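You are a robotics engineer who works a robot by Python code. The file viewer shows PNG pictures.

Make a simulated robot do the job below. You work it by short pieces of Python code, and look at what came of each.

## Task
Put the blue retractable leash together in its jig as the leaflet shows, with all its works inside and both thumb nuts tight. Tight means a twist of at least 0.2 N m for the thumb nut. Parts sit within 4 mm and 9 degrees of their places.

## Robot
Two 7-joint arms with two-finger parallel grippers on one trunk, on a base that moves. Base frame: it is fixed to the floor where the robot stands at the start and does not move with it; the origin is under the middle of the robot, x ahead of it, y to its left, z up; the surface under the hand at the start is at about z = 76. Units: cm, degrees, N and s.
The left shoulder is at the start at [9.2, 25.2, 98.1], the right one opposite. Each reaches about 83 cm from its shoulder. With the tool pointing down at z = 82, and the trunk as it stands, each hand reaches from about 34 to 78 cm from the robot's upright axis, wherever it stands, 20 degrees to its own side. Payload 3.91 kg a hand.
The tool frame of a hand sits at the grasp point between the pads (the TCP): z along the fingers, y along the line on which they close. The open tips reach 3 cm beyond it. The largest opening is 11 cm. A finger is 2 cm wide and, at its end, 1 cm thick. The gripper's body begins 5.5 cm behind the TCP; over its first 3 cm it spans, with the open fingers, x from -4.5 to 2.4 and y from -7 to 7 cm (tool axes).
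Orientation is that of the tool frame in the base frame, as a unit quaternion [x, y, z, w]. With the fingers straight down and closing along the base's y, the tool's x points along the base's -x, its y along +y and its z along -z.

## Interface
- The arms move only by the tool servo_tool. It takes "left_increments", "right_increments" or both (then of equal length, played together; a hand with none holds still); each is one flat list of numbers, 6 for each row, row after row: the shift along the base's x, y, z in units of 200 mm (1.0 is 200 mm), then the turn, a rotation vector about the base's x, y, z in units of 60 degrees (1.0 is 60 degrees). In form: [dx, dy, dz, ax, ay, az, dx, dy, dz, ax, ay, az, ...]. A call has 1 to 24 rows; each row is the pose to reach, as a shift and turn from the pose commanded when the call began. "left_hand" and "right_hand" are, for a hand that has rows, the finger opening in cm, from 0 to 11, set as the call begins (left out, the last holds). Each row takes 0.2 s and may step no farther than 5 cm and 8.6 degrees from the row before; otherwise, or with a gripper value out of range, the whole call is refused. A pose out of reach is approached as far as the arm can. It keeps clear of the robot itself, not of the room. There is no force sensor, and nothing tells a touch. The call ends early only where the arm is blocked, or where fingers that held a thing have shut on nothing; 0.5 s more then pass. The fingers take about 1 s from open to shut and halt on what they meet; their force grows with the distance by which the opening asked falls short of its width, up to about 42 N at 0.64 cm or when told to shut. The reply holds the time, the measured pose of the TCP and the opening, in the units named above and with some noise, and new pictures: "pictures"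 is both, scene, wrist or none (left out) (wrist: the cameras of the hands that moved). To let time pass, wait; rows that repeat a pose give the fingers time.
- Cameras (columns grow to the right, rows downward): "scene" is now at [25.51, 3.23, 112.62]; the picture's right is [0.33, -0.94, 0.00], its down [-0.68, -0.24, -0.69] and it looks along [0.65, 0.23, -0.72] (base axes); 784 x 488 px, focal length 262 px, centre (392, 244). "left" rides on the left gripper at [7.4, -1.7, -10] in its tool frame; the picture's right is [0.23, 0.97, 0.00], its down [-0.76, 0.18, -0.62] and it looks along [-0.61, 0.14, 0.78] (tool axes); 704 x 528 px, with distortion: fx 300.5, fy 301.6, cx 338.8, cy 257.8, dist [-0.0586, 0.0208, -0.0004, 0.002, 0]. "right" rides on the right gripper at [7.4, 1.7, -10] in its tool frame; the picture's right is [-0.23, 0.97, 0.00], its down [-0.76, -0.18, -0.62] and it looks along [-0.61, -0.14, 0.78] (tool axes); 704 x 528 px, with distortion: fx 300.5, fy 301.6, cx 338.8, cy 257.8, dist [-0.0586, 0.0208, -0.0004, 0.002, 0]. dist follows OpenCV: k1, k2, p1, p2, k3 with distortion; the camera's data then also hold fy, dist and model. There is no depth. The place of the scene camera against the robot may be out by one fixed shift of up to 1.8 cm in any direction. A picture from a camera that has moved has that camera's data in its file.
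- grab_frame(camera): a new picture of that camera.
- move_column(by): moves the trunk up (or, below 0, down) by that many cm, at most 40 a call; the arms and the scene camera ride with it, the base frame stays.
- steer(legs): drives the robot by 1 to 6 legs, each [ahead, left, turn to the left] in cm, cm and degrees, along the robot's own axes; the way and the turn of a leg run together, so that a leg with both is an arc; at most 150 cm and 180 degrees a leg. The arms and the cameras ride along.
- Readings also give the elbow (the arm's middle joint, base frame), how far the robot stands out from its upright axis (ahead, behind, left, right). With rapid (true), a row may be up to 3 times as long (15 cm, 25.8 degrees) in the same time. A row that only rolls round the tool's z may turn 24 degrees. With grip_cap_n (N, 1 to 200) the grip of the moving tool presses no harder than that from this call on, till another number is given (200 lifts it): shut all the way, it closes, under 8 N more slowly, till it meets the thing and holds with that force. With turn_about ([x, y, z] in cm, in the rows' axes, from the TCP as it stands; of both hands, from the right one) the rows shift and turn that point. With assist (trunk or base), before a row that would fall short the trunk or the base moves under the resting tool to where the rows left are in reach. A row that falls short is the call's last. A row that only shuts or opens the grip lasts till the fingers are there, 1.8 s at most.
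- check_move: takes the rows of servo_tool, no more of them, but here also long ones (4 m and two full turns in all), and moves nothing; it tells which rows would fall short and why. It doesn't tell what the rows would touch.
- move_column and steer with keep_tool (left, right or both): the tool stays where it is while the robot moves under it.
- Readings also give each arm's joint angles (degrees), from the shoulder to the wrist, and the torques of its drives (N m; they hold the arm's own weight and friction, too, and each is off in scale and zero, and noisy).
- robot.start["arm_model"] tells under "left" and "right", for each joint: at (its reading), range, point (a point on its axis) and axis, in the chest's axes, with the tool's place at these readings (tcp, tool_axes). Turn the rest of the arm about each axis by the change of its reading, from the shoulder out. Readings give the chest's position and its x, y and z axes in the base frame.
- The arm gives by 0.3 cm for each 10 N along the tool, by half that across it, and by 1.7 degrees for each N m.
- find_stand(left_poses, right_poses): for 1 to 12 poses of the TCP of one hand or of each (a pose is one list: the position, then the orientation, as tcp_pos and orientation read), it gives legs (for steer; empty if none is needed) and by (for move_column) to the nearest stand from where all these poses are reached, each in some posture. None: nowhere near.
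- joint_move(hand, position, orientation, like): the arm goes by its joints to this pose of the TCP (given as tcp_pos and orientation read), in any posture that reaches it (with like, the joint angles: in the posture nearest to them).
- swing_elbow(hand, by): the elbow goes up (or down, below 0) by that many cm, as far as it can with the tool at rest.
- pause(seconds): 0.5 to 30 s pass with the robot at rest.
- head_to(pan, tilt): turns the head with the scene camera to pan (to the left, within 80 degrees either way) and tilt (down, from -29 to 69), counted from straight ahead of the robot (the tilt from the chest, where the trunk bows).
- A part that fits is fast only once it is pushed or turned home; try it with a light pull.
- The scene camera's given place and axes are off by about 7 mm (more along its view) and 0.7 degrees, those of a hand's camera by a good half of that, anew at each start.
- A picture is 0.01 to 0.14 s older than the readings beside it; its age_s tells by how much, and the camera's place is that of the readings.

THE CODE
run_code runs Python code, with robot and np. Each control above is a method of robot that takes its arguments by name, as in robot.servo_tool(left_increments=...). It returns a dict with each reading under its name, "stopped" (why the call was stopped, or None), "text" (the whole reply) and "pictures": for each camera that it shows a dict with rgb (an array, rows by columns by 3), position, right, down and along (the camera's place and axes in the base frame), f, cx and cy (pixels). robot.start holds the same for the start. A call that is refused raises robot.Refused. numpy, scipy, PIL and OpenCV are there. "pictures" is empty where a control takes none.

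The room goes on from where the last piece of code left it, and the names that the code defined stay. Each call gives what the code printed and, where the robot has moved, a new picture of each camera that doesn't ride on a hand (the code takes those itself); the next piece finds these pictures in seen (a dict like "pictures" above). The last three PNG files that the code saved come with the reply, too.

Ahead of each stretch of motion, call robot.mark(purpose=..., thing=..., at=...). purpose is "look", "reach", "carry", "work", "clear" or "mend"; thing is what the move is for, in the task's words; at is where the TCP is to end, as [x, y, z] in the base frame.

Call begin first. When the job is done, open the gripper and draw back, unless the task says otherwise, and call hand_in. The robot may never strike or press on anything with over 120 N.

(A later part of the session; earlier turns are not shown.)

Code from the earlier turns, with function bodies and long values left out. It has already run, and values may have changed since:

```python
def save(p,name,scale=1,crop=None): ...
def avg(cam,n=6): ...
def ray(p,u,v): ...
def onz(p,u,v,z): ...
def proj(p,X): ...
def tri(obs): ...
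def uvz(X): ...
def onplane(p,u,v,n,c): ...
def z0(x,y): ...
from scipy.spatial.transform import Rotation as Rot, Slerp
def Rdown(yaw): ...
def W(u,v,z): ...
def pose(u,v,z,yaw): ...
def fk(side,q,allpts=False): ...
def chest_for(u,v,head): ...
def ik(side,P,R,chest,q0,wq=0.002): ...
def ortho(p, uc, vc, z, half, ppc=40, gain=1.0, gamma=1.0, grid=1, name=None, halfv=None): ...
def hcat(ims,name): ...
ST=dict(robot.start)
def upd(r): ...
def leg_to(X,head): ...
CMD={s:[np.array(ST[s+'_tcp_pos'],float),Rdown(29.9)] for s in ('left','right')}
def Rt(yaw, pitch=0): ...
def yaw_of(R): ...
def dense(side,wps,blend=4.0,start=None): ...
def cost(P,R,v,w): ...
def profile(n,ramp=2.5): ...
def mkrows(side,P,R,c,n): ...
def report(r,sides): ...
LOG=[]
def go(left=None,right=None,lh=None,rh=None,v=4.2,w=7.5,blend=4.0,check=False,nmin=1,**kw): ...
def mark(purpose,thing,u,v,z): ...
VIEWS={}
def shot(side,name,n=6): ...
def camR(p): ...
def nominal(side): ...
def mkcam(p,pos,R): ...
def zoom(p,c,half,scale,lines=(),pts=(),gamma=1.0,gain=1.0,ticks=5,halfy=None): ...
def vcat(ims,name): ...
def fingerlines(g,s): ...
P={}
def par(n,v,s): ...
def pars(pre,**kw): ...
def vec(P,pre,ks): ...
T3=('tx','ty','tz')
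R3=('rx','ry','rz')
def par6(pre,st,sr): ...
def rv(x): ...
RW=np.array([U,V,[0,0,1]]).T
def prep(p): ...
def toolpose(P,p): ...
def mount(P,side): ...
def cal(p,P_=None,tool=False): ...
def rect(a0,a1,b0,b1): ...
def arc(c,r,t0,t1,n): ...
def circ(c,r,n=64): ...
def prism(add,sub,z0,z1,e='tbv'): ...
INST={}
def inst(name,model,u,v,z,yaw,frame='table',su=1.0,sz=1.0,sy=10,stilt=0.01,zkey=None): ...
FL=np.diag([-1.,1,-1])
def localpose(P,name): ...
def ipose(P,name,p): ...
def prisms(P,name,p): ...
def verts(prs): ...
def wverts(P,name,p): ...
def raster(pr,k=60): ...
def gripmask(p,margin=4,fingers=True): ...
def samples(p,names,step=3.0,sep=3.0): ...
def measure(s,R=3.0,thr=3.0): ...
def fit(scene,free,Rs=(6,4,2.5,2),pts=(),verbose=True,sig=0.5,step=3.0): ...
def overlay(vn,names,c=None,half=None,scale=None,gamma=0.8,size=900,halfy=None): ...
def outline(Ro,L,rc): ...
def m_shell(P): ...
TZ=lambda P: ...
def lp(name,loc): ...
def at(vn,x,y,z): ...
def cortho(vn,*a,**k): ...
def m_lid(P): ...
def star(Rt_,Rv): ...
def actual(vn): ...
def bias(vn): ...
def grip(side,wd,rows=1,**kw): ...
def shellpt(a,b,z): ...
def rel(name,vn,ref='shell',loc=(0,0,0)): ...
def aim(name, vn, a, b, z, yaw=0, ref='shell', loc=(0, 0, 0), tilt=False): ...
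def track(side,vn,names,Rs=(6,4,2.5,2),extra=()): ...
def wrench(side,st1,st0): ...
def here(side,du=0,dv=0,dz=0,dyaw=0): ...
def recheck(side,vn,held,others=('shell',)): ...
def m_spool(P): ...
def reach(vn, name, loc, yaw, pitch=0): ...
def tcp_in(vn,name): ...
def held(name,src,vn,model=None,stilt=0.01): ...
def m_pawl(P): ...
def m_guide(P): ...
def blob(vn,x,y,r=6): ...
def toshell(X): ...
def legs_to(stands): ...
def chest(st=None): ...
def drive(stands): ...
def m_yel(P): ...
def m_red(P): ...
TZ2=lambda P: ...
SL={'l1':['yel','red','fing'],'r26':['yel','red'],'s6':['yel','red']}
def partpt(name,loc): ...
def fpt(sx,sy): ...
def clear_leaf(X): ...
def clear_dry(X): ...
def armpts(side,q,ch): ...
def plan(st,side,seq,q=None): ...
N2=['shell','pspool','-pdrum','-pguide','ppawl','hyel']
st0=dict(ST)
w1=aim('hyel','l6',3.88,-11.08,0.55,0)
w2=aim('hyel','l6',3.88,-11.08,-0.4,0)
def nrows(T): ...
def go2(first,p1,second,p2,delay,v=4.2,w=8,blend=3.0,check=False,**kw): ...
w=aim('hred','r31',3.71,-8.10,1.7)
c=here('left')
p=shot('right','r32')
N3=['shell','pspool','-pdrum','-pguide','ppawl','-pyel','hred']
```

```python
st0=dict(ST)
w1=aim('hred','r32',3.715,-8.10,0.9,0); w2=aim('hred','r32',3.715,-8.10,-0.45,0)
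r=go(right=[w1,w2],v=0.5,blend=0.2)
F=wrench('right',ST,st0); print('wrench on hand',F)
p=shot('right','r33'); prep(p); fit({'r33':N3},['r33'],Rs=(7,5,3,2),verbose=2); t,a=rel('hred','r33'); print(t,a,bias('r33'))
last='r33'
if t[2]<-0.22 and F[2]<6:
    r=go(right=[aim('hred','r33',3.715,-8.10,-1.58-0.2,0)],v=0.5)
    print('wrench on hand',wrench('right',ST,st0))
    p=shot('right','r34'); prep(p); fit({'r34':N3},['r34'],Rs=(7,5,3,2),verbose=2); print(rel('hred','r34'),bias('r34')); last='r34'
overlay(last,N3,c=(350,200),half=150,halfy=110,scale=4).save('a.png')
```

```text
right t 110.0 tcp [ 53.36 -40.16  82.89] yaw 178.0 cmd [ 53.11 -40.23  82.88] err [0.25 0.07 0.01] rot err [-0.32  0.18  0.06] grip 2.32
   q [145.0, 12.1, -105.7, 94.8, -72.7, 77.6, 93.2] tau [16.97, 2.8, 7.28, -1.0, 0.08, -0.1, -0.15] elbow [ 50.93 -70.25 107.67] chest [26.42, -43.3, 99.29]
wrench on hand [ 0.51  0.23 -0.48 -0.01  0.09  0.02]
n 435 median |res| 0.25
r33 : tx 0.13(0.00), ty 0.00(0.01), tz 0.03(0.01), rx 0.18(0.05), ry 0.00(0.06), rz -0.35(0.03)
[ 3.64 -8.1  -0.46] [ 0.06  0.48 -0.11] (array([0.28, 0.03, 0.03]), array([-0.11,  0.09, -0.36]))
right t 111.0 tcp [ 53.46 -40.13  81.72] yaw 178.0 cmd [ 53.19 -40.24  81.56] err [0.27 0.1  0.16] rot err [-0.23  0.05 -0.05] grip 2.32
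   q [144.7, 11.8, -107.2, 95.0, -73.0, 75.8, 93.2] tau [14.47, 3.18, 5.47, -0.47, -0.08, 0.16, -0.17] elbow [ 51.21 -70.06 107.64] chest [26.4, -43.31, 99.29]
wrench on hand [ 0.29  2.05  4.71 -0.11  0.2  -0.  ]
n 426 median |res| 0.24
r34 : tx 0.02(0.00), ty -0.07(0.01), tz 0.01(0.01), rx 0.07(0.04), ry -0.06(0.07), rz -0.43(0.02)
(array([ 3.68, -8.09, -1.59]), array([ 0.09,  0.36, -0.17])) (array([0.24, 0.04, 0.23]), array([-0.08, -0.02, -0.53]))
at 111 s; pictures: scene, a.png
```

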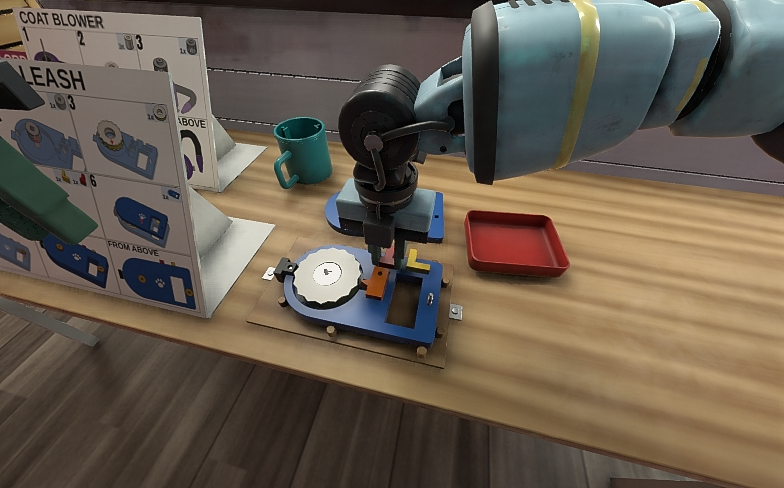

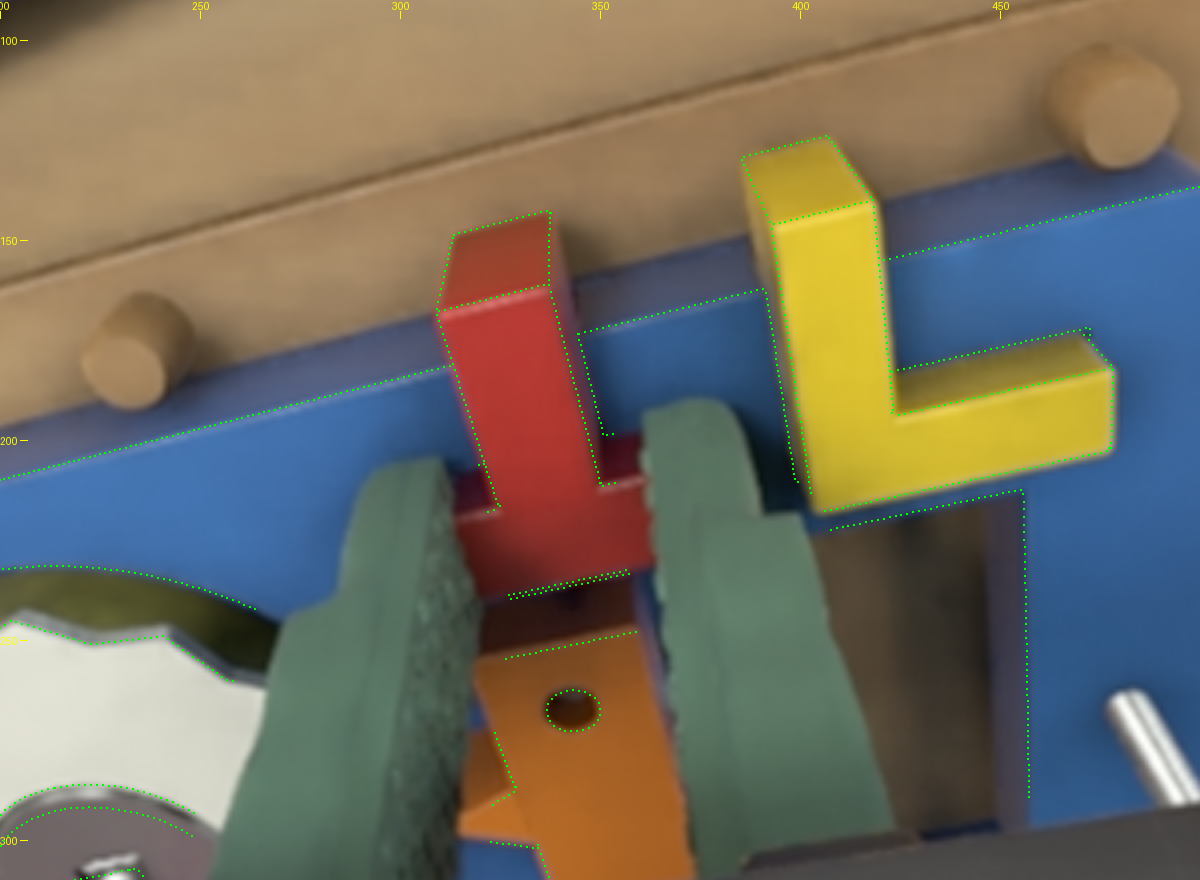

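```python
mark('clear','red button',*here('right',dz=4)[:3])
r=grip('right',3.0)
w=reach('r32','lid',(0.0,-15.14,3.22),-180); print(w[:3],yaw_of(w[3]))
c=here('right')
mark('reach','blue lid by its handle bar',*w[:3])
r=go(right=[(c[0],c[1],87.5,c[3]),(w[0]-0.5,w[1],86.5,w[3]),(w[0],w[1],84.0,w[3])],blend=2.5,v=3.2)
p=shot('right','r35'); prep(p)
fit({'r35':['lid']},['r35'],Rs=(8,6,4,3,2),verbose=2); print(tcp_in('r35','lid'),bias('r35'))
inst('pred','red',3.7,-8.1,-1.58,0,frame='shell',su=0.3,sz=0.3)
NA=['shell','pspool','pdrum','pguide','ppawl','pyel','pred']
overlay('r35',NA+['lid'],c=(352,264),half=352,halfy=264,scale=2).save('a.png')
s8=shot('scene','s8'); prep(s8); l9=shot('left','l9'); prep(l9)
fit({'s8':NA,'l9':NA},['s8','l9'],Rs=(4,3,2))
fit({'s8':NA,'l9':NA},['s8','l9','pred','pyel','ppawl','pguide','pspool','pdrum'],Rs=(2,2))
overlay('s8',NA,c=(365,290),half=105,halfy=65,scale=7).save('b.png')
```

```text
right t 111.6 tcp [ 53.41 -40.17  81.56] yaw 178.0 cmd [ 53.19 -40.24  81.56] err [ 0.23  0.07 -0.  ] rot err [-0.02 -0.1  -0.05] grip 3.07
   q [144.6, 11.8, -107.3, 95.1, -73.3, 75.6, 93.3] tau [16.94, 2.46, 7.24, -0.93, 0.11, 0.01, -0.18] elbow [ 51.24 -70.11 107.42] chest [26.42, -43.3, 99.28]
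(np.float64(67.41409716401803), np.float64(-46.57389415254966), np.float64(79.00797514520613)) -174.9566497242005
right t 114.1 tcp [ 67.63 -46.5   84.12] yaw -175.1 cmd [ 67.41 -46.57  84.  ] err [0.21 0.07 0.12] rot err [ 0.    0.13 -0.18] grip 3.07
   q [142.4, 16.6, -107.2, 71.3, -71.7, 83.0, 59.4] tau [20.59, 2.19, 6.99, -0.91, 0.16, -0.12, -0.15] elbow [ 51.71 -72.9  105.54] chest [26.32, -43.23, 99.14]
n 298 median |res| 0.16
r35 : tx 0.29(0.01), ty 0.05(0.01), tz -0.10(0.02), rx 0.04(0.04), ry -0.00(0.06), rz -0.19(0.04)
(array([  0.07, -15.14,   8.14]), array([ -0.14,  -0.32, 179.8 ])) (array([ 0.43,  0.03, -0.03]), array([ 0.1 ,  0.08, -0.45]))
n 820 median |res| 0.17
n 797 median |res| 0.11
pspool : u 0.08(0.03), v -0.08(0.02), z -1.56(0.03), yaw 0.31(0.26), ra -0.04(0.29), rb -0.15(0.24)
pdrum : u -0.07(0.04), v -0.15(0.02), z -1.44(0.04), yaw 3.48(6.89)
ppawl : u 1.76(0.04), v -7.55(0.03), z -1.53(0.06), yaw 0.00(0.54)
pguide : u 0.07(0.04), v 6.00(0.02), z -1.79(0.06), yaw 0.93(1.11)
pyel : u 3.94(0.04), v -11.07(0.04), z -1.55(0.05), yaw 0.05(0.64)
pred : u 3.80(0.05), v -8.11(0.05), z -1.69(0.06), yaw -0.26(0.94)
at 114 s; pictures: scene, a.png, b.png
```

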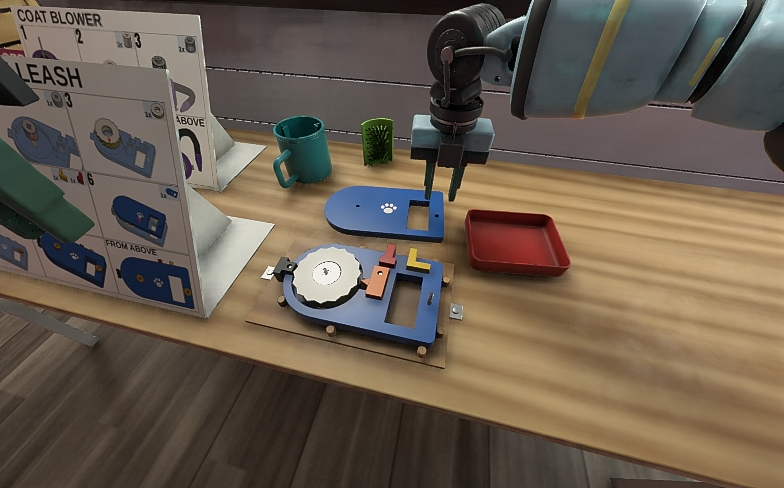

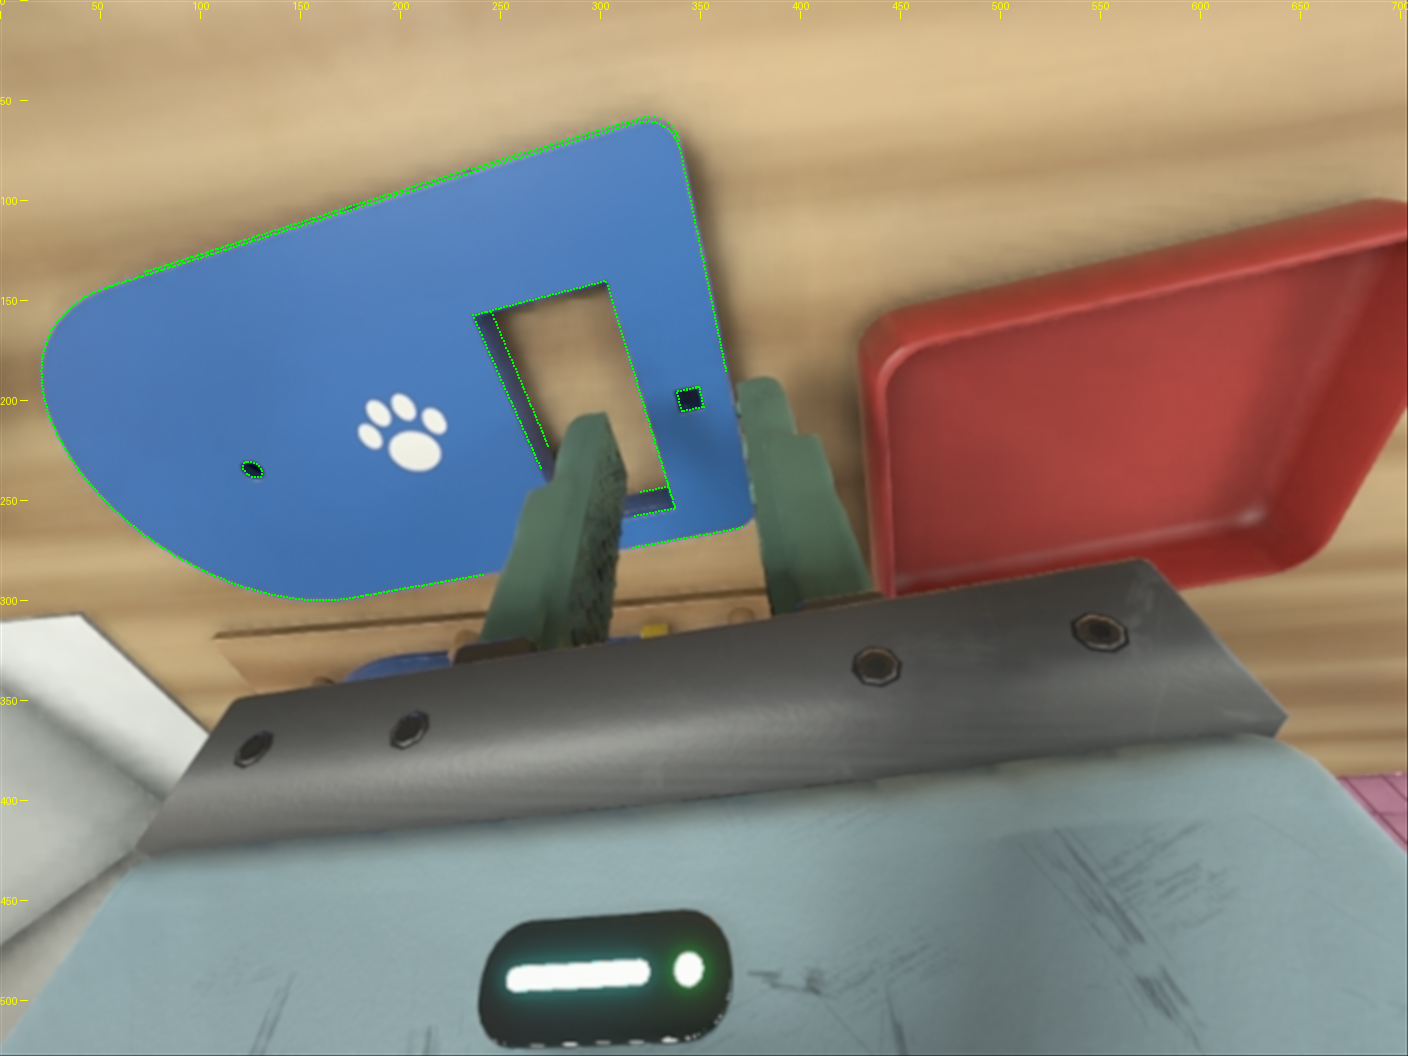

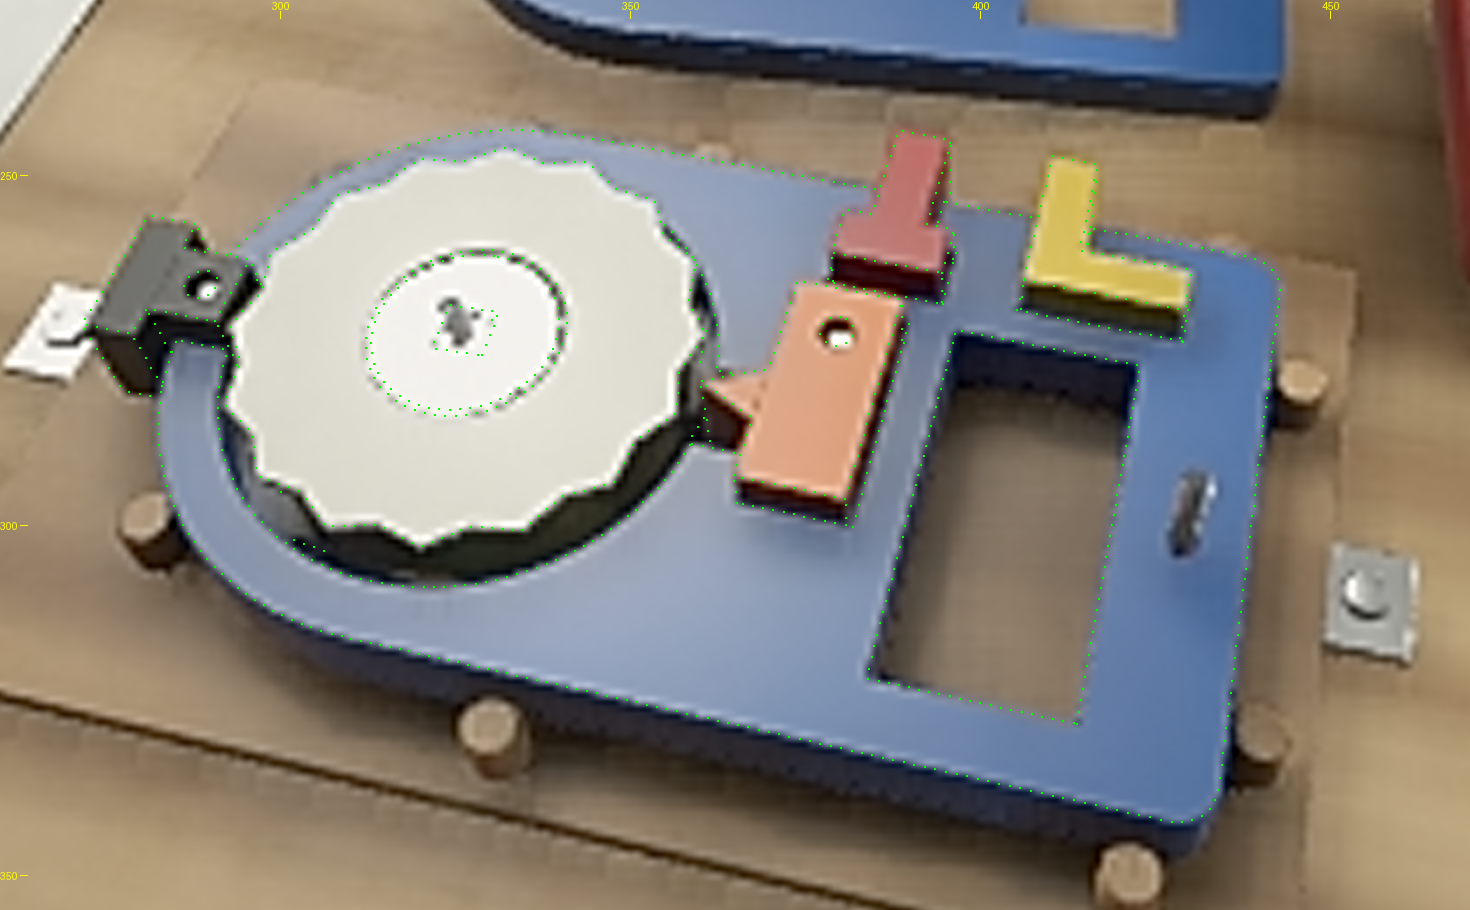

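```python
for nm,obs in {'stud2':[('l6',286,29.5),('r25',242.5,95.5),('r5',102.5,228.5),('r32',476.5,259)],'stud1':[('r7',338.3,255.5),('r14',338.5,241),('r23',302,48),('l6',620,148)]}.items():
    X,res=tri([(cal(VIEWS[v]),x,y) for v,x,y in obs]); print(nm,toshell(X),res)
fit({'r35':['lid'],'r1':['lid'],'r0':['lid']},['ld.ha','ld.hb','ld.hs','ld.hr'],Rs=(2,2),step=1.5)
w=reach('r35','lid',(0.0,-15.14,3.2),-180); print(w[:3],yaw_of(w[3]))
r=go(right=[w],rh=4.2,v=1.0)
p=shot('right','r36'); prep(p)
fit({'r36':['lid']},['r36'],Rs=(8,6,4,3,2),verbose=2); print(tcp_in('r36','lid'),bias('r36'))
overlay('r36',['lid','fing'],c=(352,264),half=352,halfy=264,scale=1.6).save('a.png')
```

```text
stud2 [ -0.95 -15.19   2.51] [[-1.2, 1.1], [0.6, 0.2], [0.8, -0.8], [1.1, 0.9]]
stud1 [-0.06  0.    2.49] [[-0.5, -2.2], [-1.7, -1.3], [0.7, -1.2], [-0.6, 5.1]]
n 1248 median |res| 0.13
ld : hr 0.34(0.02), ha -0.98(0.01), hb -15.18(0.01), hs 0.36(0.01)
(np.float64(67.34242970344707), np.float64(-46.57564445565481), np.float64(79.06114522118806)) -174.76184885458503
right t 116.0 tcp [ 67.51 -46.6   79.07] yaw -175.1 cmd [ 67.34 -46.58  79.06] err [ 0.17 -0.03  0.01] rot err [-0.02 -0.03 -0.38] grip 4.14
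   q [138.2, 16.6, -108.9, 72.6, -74.9, 78.8, 60.4] tau [19.5, 1.86, 6.68, -0.53, 0.06, -0.19, -0.15] elbow [ 52.29 -72.86 103.5 ] chest [26.32, -43.25, 99.16]
n 272 median |res| 0.29
r36 : tx 0.14(0.00), ty 0.12(0.00), tz -0.13(0.01), rx 0.12(0.04), ry 0.24(0.05), rz 0.06(0.04)
(array([ -0.13, -15.07,   3.13]), array([  -0.16,    0.06, -179.83])) (array([ 0.3 ,  0.09, -0.09]), array([ 0.14,  0.18, -0.27]))
at 116 s; pictures: scene, a.png
```

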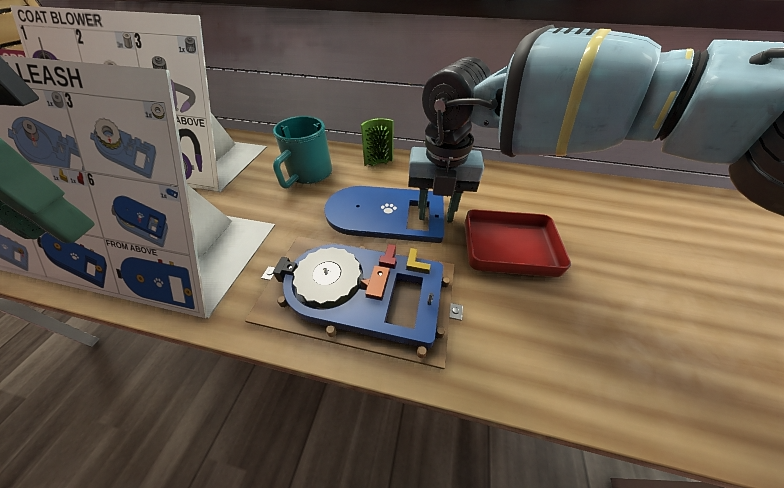

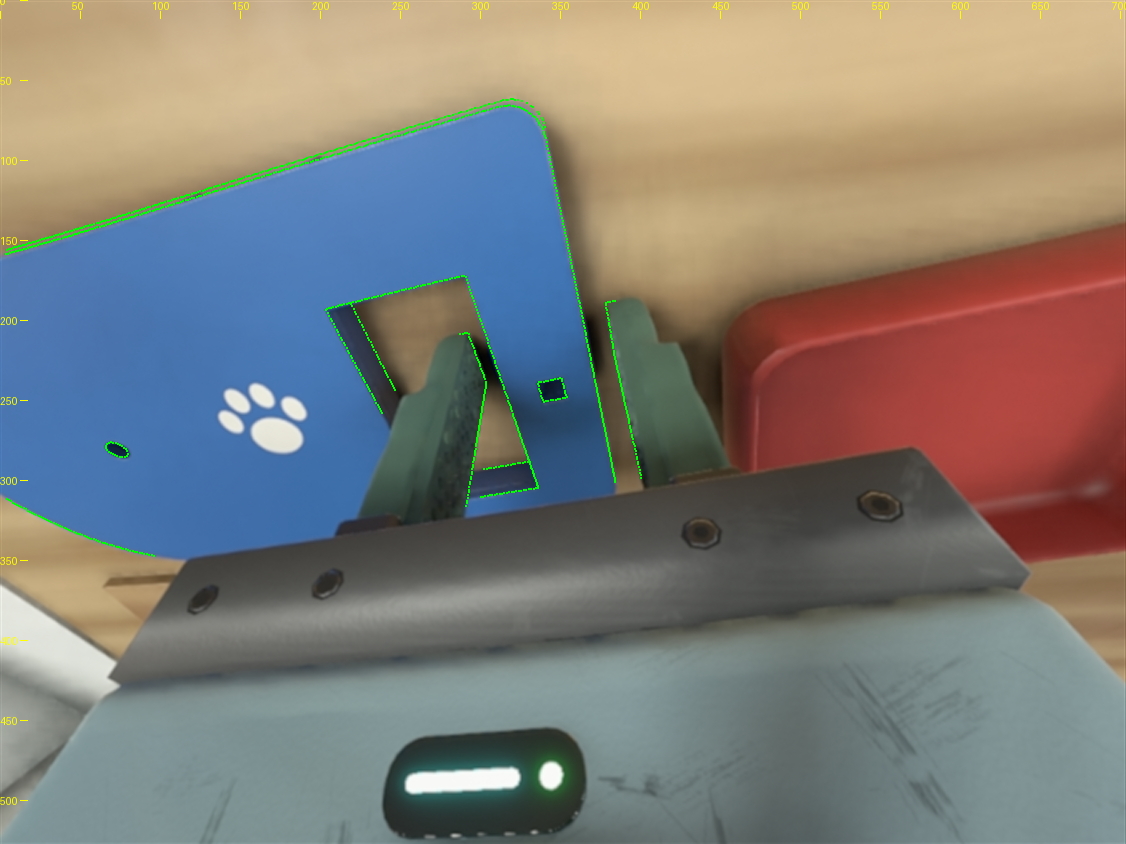

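```python
r=grip('right',0); assert 2.3<r['right_grip_width']<2.9
st0=dict(ST)
held('hlid','lid','r36',stilt=3)
tg=shellpt(-0.1,-15.14,3.15)
mark('carry','blue lid onto the two studs',*tg)
c=here('right')
r=go(right=[(c[0],c[1],83,c[3]),(c[0]-2,c[1],86.8,c[3])],v=2.0,blend=2)
print('wrench on hand',wrench('right',ST,st0))
p=shot('right','r37'); prep(p); s9=shot('scene','s9'); prep(s9)
fit({'r37':['hlid']},['hlid'],Rs=(8,6,4,3,2))
overlay('r37',['hlid'],c=(352,264),half=352,halfy=264,scale=1.6).save('a.png')
```

```text
right t 116.8 tcp [ 67.5  -46.6   79.05] yaw -175.0 cmd [ 67.34 -46.58  79.06] err [ 0.16 -0.02 -0.01] rot err [-0.02 -0.03 -0.27] grip 2.67
   q [138.2, 16.6, -108.9, 72.6, -74.9, 78.8, 60.4] tau [20.04, 1.45, 6.61, -1.08, 0.08, -0.07, -0.18] elbow [ 52.29 -72.86 103.5 ] chest [26.32, -43.25, 99.16]
right t 118.5 tcp [ 65.55 -46.62  86.93] yaw -175.1 cmd [ 65.34 -46.58  86.8 ] err [ 0.21 -0.04  0.13] rot err [-0.14 -0.01 -0.38] grip 2.67
   q [145.1, 18.2, -105.1, 76.4, -71.2, 85.7, 62.9] tau [19.62, 1.94, 7.6, -1.71, 0.25, -0.09, -0.22] elbow [ 51.15 -73.76 107.31] chest [26.33, -43.24, 99.15]
wrench on hand [-1.55 -0.31 -1.57 -0.06 -0.46 -0.04]
n 217 median |res| 0.16
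hlid : u -0.19(0.01), v -15.12(0.00), z -3.13(0.01), yaw 179.78(0.05), ra -0.02(0.04), rb 0.20(0.10)
at 119 s; pictures: scene, a.png
```

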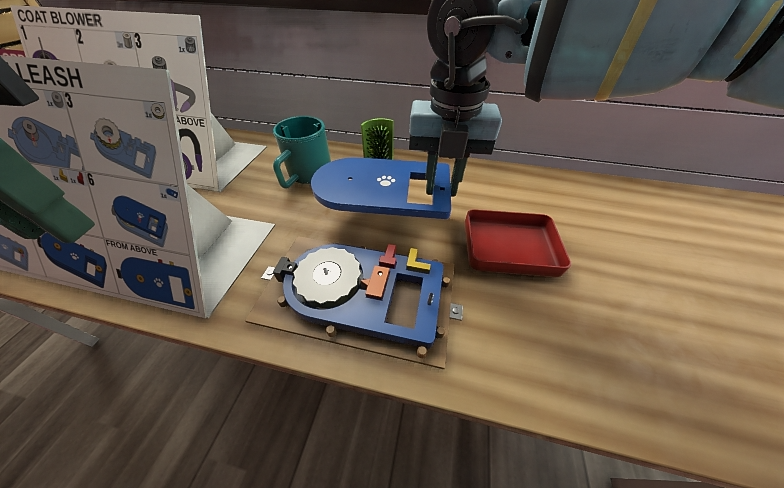

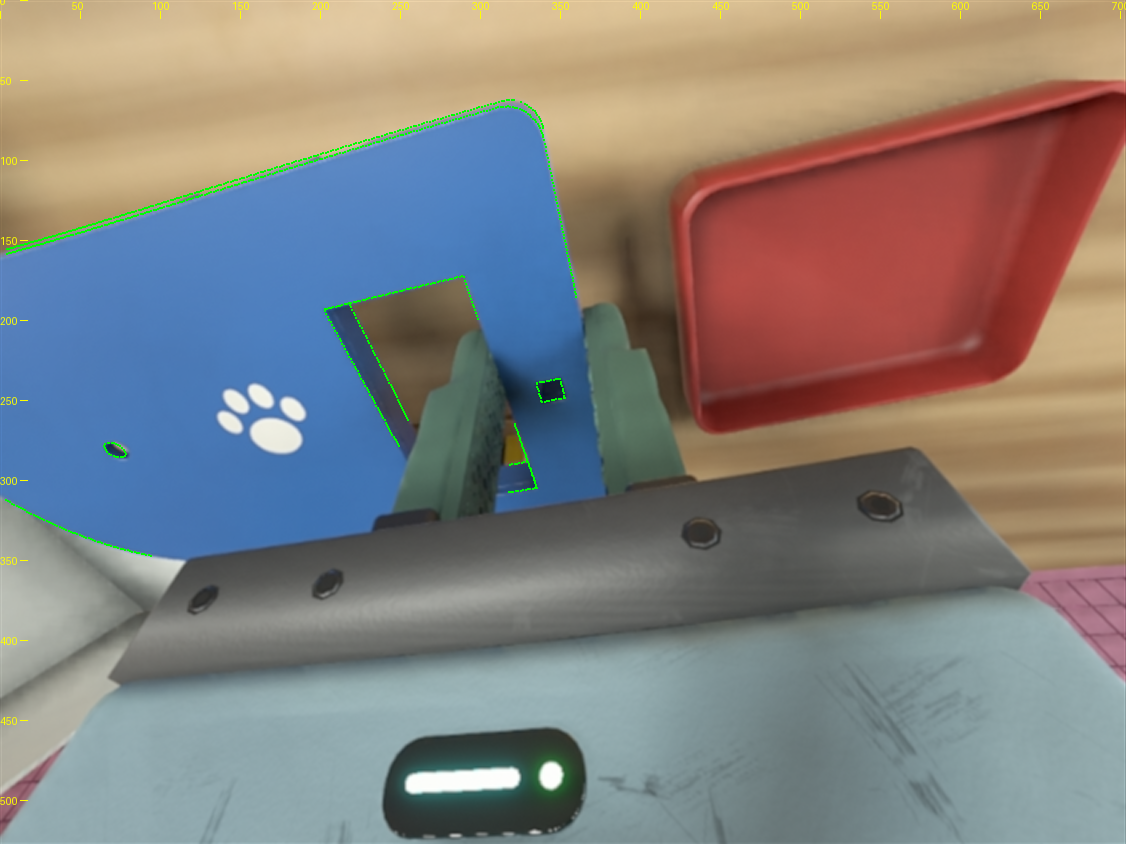

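```python
def ipose(P,name,p):
    if name=='fing': return toolpose(P,p)
    if '@' in name:
        name,vn=name.split('@'); return ipose(P,name,VIEWS[vn])
    t,R=localpose(P,name); fr=INST[name]['frame']
    if fr=='table': return RW@t,RW@R
    if fr=='tool':
        tt,Rt_=toolpose(P,p); return tt+Rt_@FL@t,Rt_@FL@R
    tt,Rt_=ipose(P,fr,p); return tt+Rt_@t,Rt_@R
P['r37.tx']=0.1; P['r37.ty']=0.03; P['r37.rz']=-0.2
w=aim('hlid','r37',0,0,3.3,0); print(w[:3],yaw_of(w[3]))
r=go(right=[(w[0]+0.5,w[1],87.3,w[3]),w],v=3.0,blend=2.5)
def lidviews(k,Rs=(6,4,3,2,2)):
    rn,sn,ln='r%d'%k,'s%d'%k,'l%d'%k
    for s,n in (('right',rn),('scene',sn),('left',ln)): prep(shot(s,n))
    par6(rn,0.15,0.3)
    for kk in T3+R3: P[sn+'.'+kk]=P['s8.'+kk]; P[ln+'.'+kk]=P['l9.'+kk]
    par6(sn,0.15,0.2); par6(ln,0.15,0.2)
    P[rn+'.tx']=0.08; P[rn+'.rz']=-0.3
    INST['hlid@'+rn]=INST['hlid']; B=['shell','pspool','-pdrum','-pguide','-ppawl','pyel','pred']
    S={rn:B+['hlid'],sn:B+['hlid@'+rn],ln:B+['hlid@'+rn]}
    fit({n:B+['-hlid@'+rn] for n in (sn,ln)},[sn,ln],Rs=(3,2))
    fit({rn:S[rn]},[rn],Rs=Rs); print('right only',rel('hlid',rn),rel('hlid',rn,loc=(-0.98,-15.18,0))[0])
    fit(S,list(S),Rs=(3,2,2),verbose=2); print('all',rel('hlid',rn),rel('hlid',rn,loc=(-0.98,-15.18,0))[0],bias(rn))
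    overlay(rn,S[rn],c=(250,190),half=250,halfy=190,scale=2.8).save('a.png')
    hcat([overlay(sn,S[sn],size=780),overlay(ln,S[ln],size=780)],'b.png')
    return S
fit({'r32':['-shell','pyel','-hred'],'r33':['-shell','pyel','-hred'],'r34':['-shell','pyel','-hred']},['pyel'],Rs=(2,2))
inst('pred','red',3.69,-8.09,-1.59,-0.1,frame='shell',su=0.03,sz=0.03,sy=0.5)
S=lidviews(38)
```

```text
(np.float64(48.41139410687179), np.float64(-47.10965014445316), np.float64(84.84985272513477)) 179.2704345944545
right t 120.8 tcp [ 48.77 -47.07  84.88] yaw 179.3 cmd [ 48.41 -47.11  84.85] err [0.36 0.04 0.03] rot err [-0.04 -0.14  0.01] grip 2.67
   q [150.8, 23.4, -105.6, 114.2, -72.0, 76.7, 99.2] tau [15.77, 2.45, 7.29, -1.22, 0.03, -0.2, -0.18] elbow [ 50.22 -77.16 110.13] chest [26.25, -43.22, 99.19]
n 267 median |res| 0.21
pyel : u 3.92(0.01), v -11.08(0.00), z -1.51(0.02), yaw -0.03(0.09)
n 238 median |res| 0.22
n 402 median |res| 0.28
right only (array([-0.01,  0.14,  3.23]), array([-0.66, -0.5 , -0.09])) [ -1.01 -15.04   3.39]
n 1155 median |res| 0.19
r38 : tx -0.05(0.01), ty 0.12(0.01), tz -0.04(0.01), rx -0.05(0.08), ry 0.07(0.07), rz -0.47(0.03)
s38 : tx -0.10(0.06), ty -0.03(0.07), tz -0.07(0.06), rx 0.01(0.12), ry -0.20(0.11), rz -0.38(0.07)
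l38 : tx 0.07(0.03), ty 0.25(0.04), tz -0.10(0.05), rx -0.24(0.09), ry -0.18(0.10), rz -0.34(0.05)
all (array([-0.01,  0.18,  3.17]), array([-0.24, -0.34, -0.02])) [ -1.   -15.     3.22] (array([ 0.23,  0.16, -0.01]), array([-0.16, -0.07, -0.5 ]))
at 121 s; pictures: scene, a.png, b.png
```

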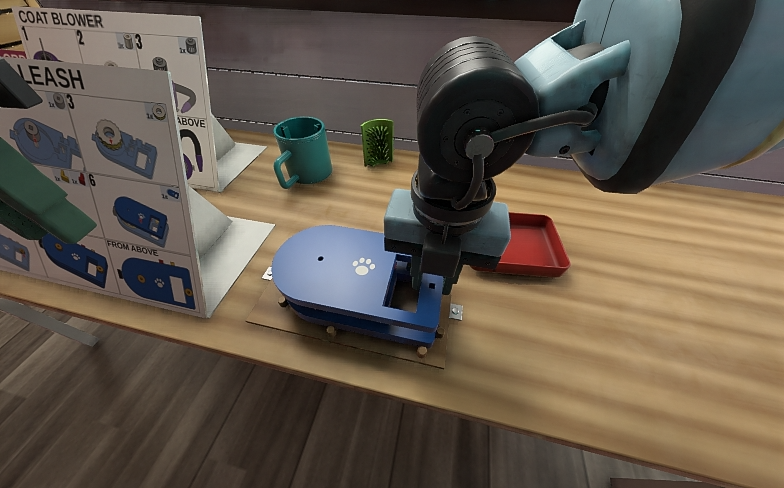

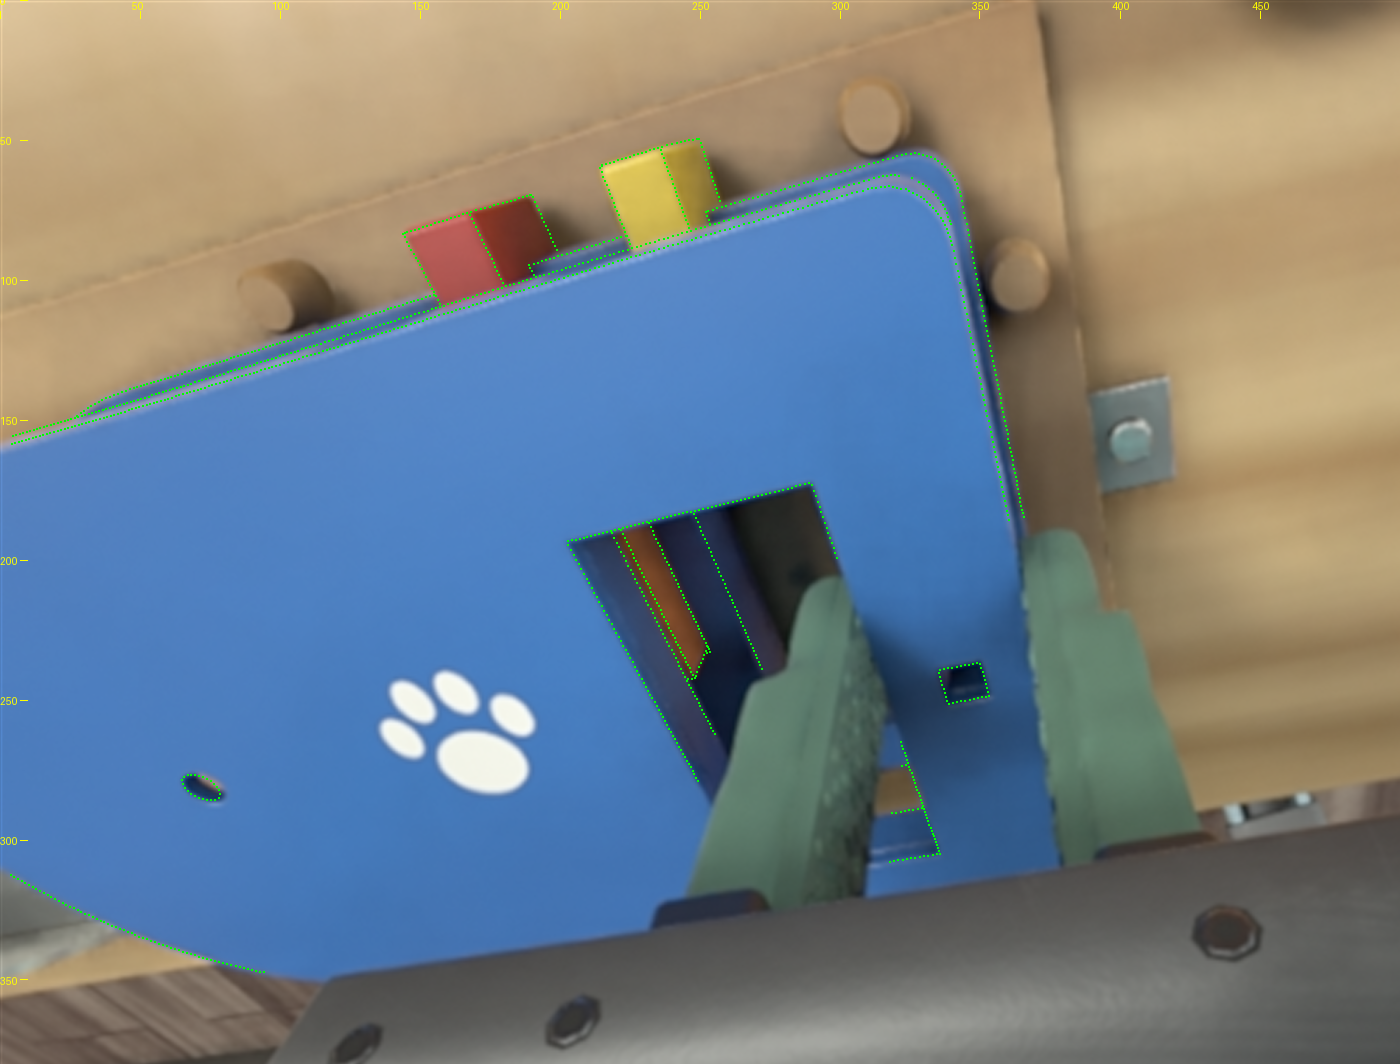

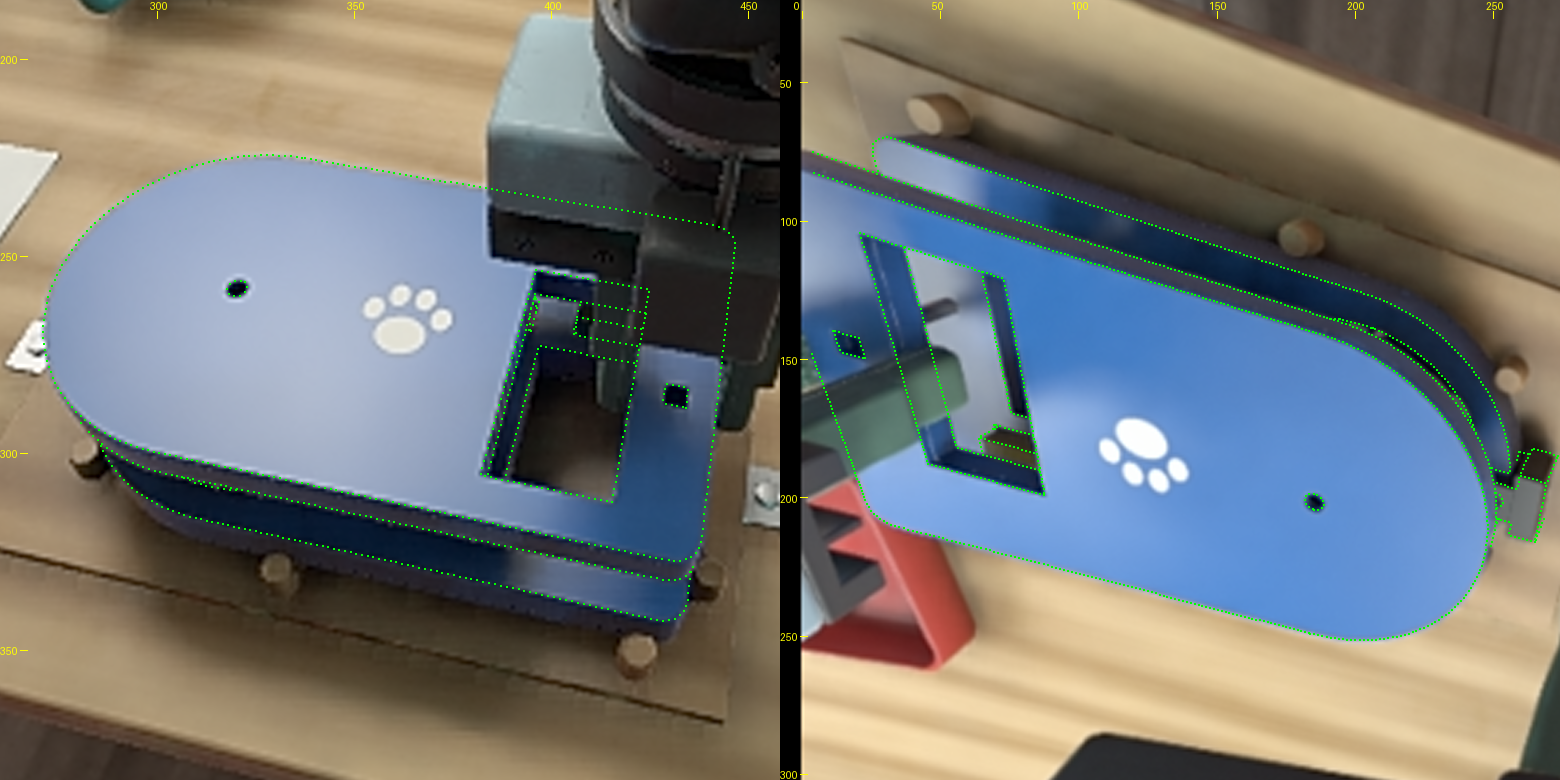

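```python
st0=dict(ST)
w1=aim('hlid','r38',0,0.01,2.85,0); w2=aim('hlid','r38',0,0.01,1.75,0)
r=go(right=[w1,w2],v=0.35,blend=0.12)
F=wrench('right',ST,st0); print('wrench on hand',F)
S=lidviews(39)
```

```text
right t 122.5 tcp [ 48.6  -47.27  83.5 ] yaw 179.4 cmd [ 48.42 -47.28  83.43] err [0.18 0.01 0.07] rot err [-0.04 -0.14  0.1 ] grip 2.67
   q [149.5, 23.5, -106.6, 115.0, -73.8, 75.5, 99.9] tau [15.52, 2.3, 7.18, -1.12, 0.08, -0.19, -0.17] elbow [ 50.45 -77.04 109.39] chest [26.25, -43.23, 99.19]
wrench on hand [ 0.24 -0.17  0.46  0.05 -0.    0.01]
n 165 median |res| 0.11
n 311 median |res| 0.26
right only (array([-0.09, -0.04,  1.76]), array([-0.23, -0.81,  0.37])) [ -0.97 -15.22   1.81]
n 1095 median |res| 0.22
r39 : tx 0.06(0.01), ty 0.11(0.01), tz -0.10(0.01), rx 0.19(0.08), ry -0.33(0.08), rz -0.23(0.04)
s39 : tx -0.09(0.07), ty -0.10(0.08), tz -0.07(0.07), rx -0.00(0.12), ry -0.22(0.12), rz -0.26(0.08)
l39 : tx -0.05(0.03), ty 0.08(0.04), tz -0.15(0.05), rx 0.00(0.09), ry -0.43(0.10), rz -0.13(0.05)
all (array([-0.09, -0.02,  1.74]), array([-0.09, -0.77,  0.32])) [ -0.99 -15.21   1.75] (array([ 0.2 ,  0.12, -0.07]), array([-0.01, -0.5 , -0.18]))
at 123 s; pictures: scene, a.png, b.png
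```

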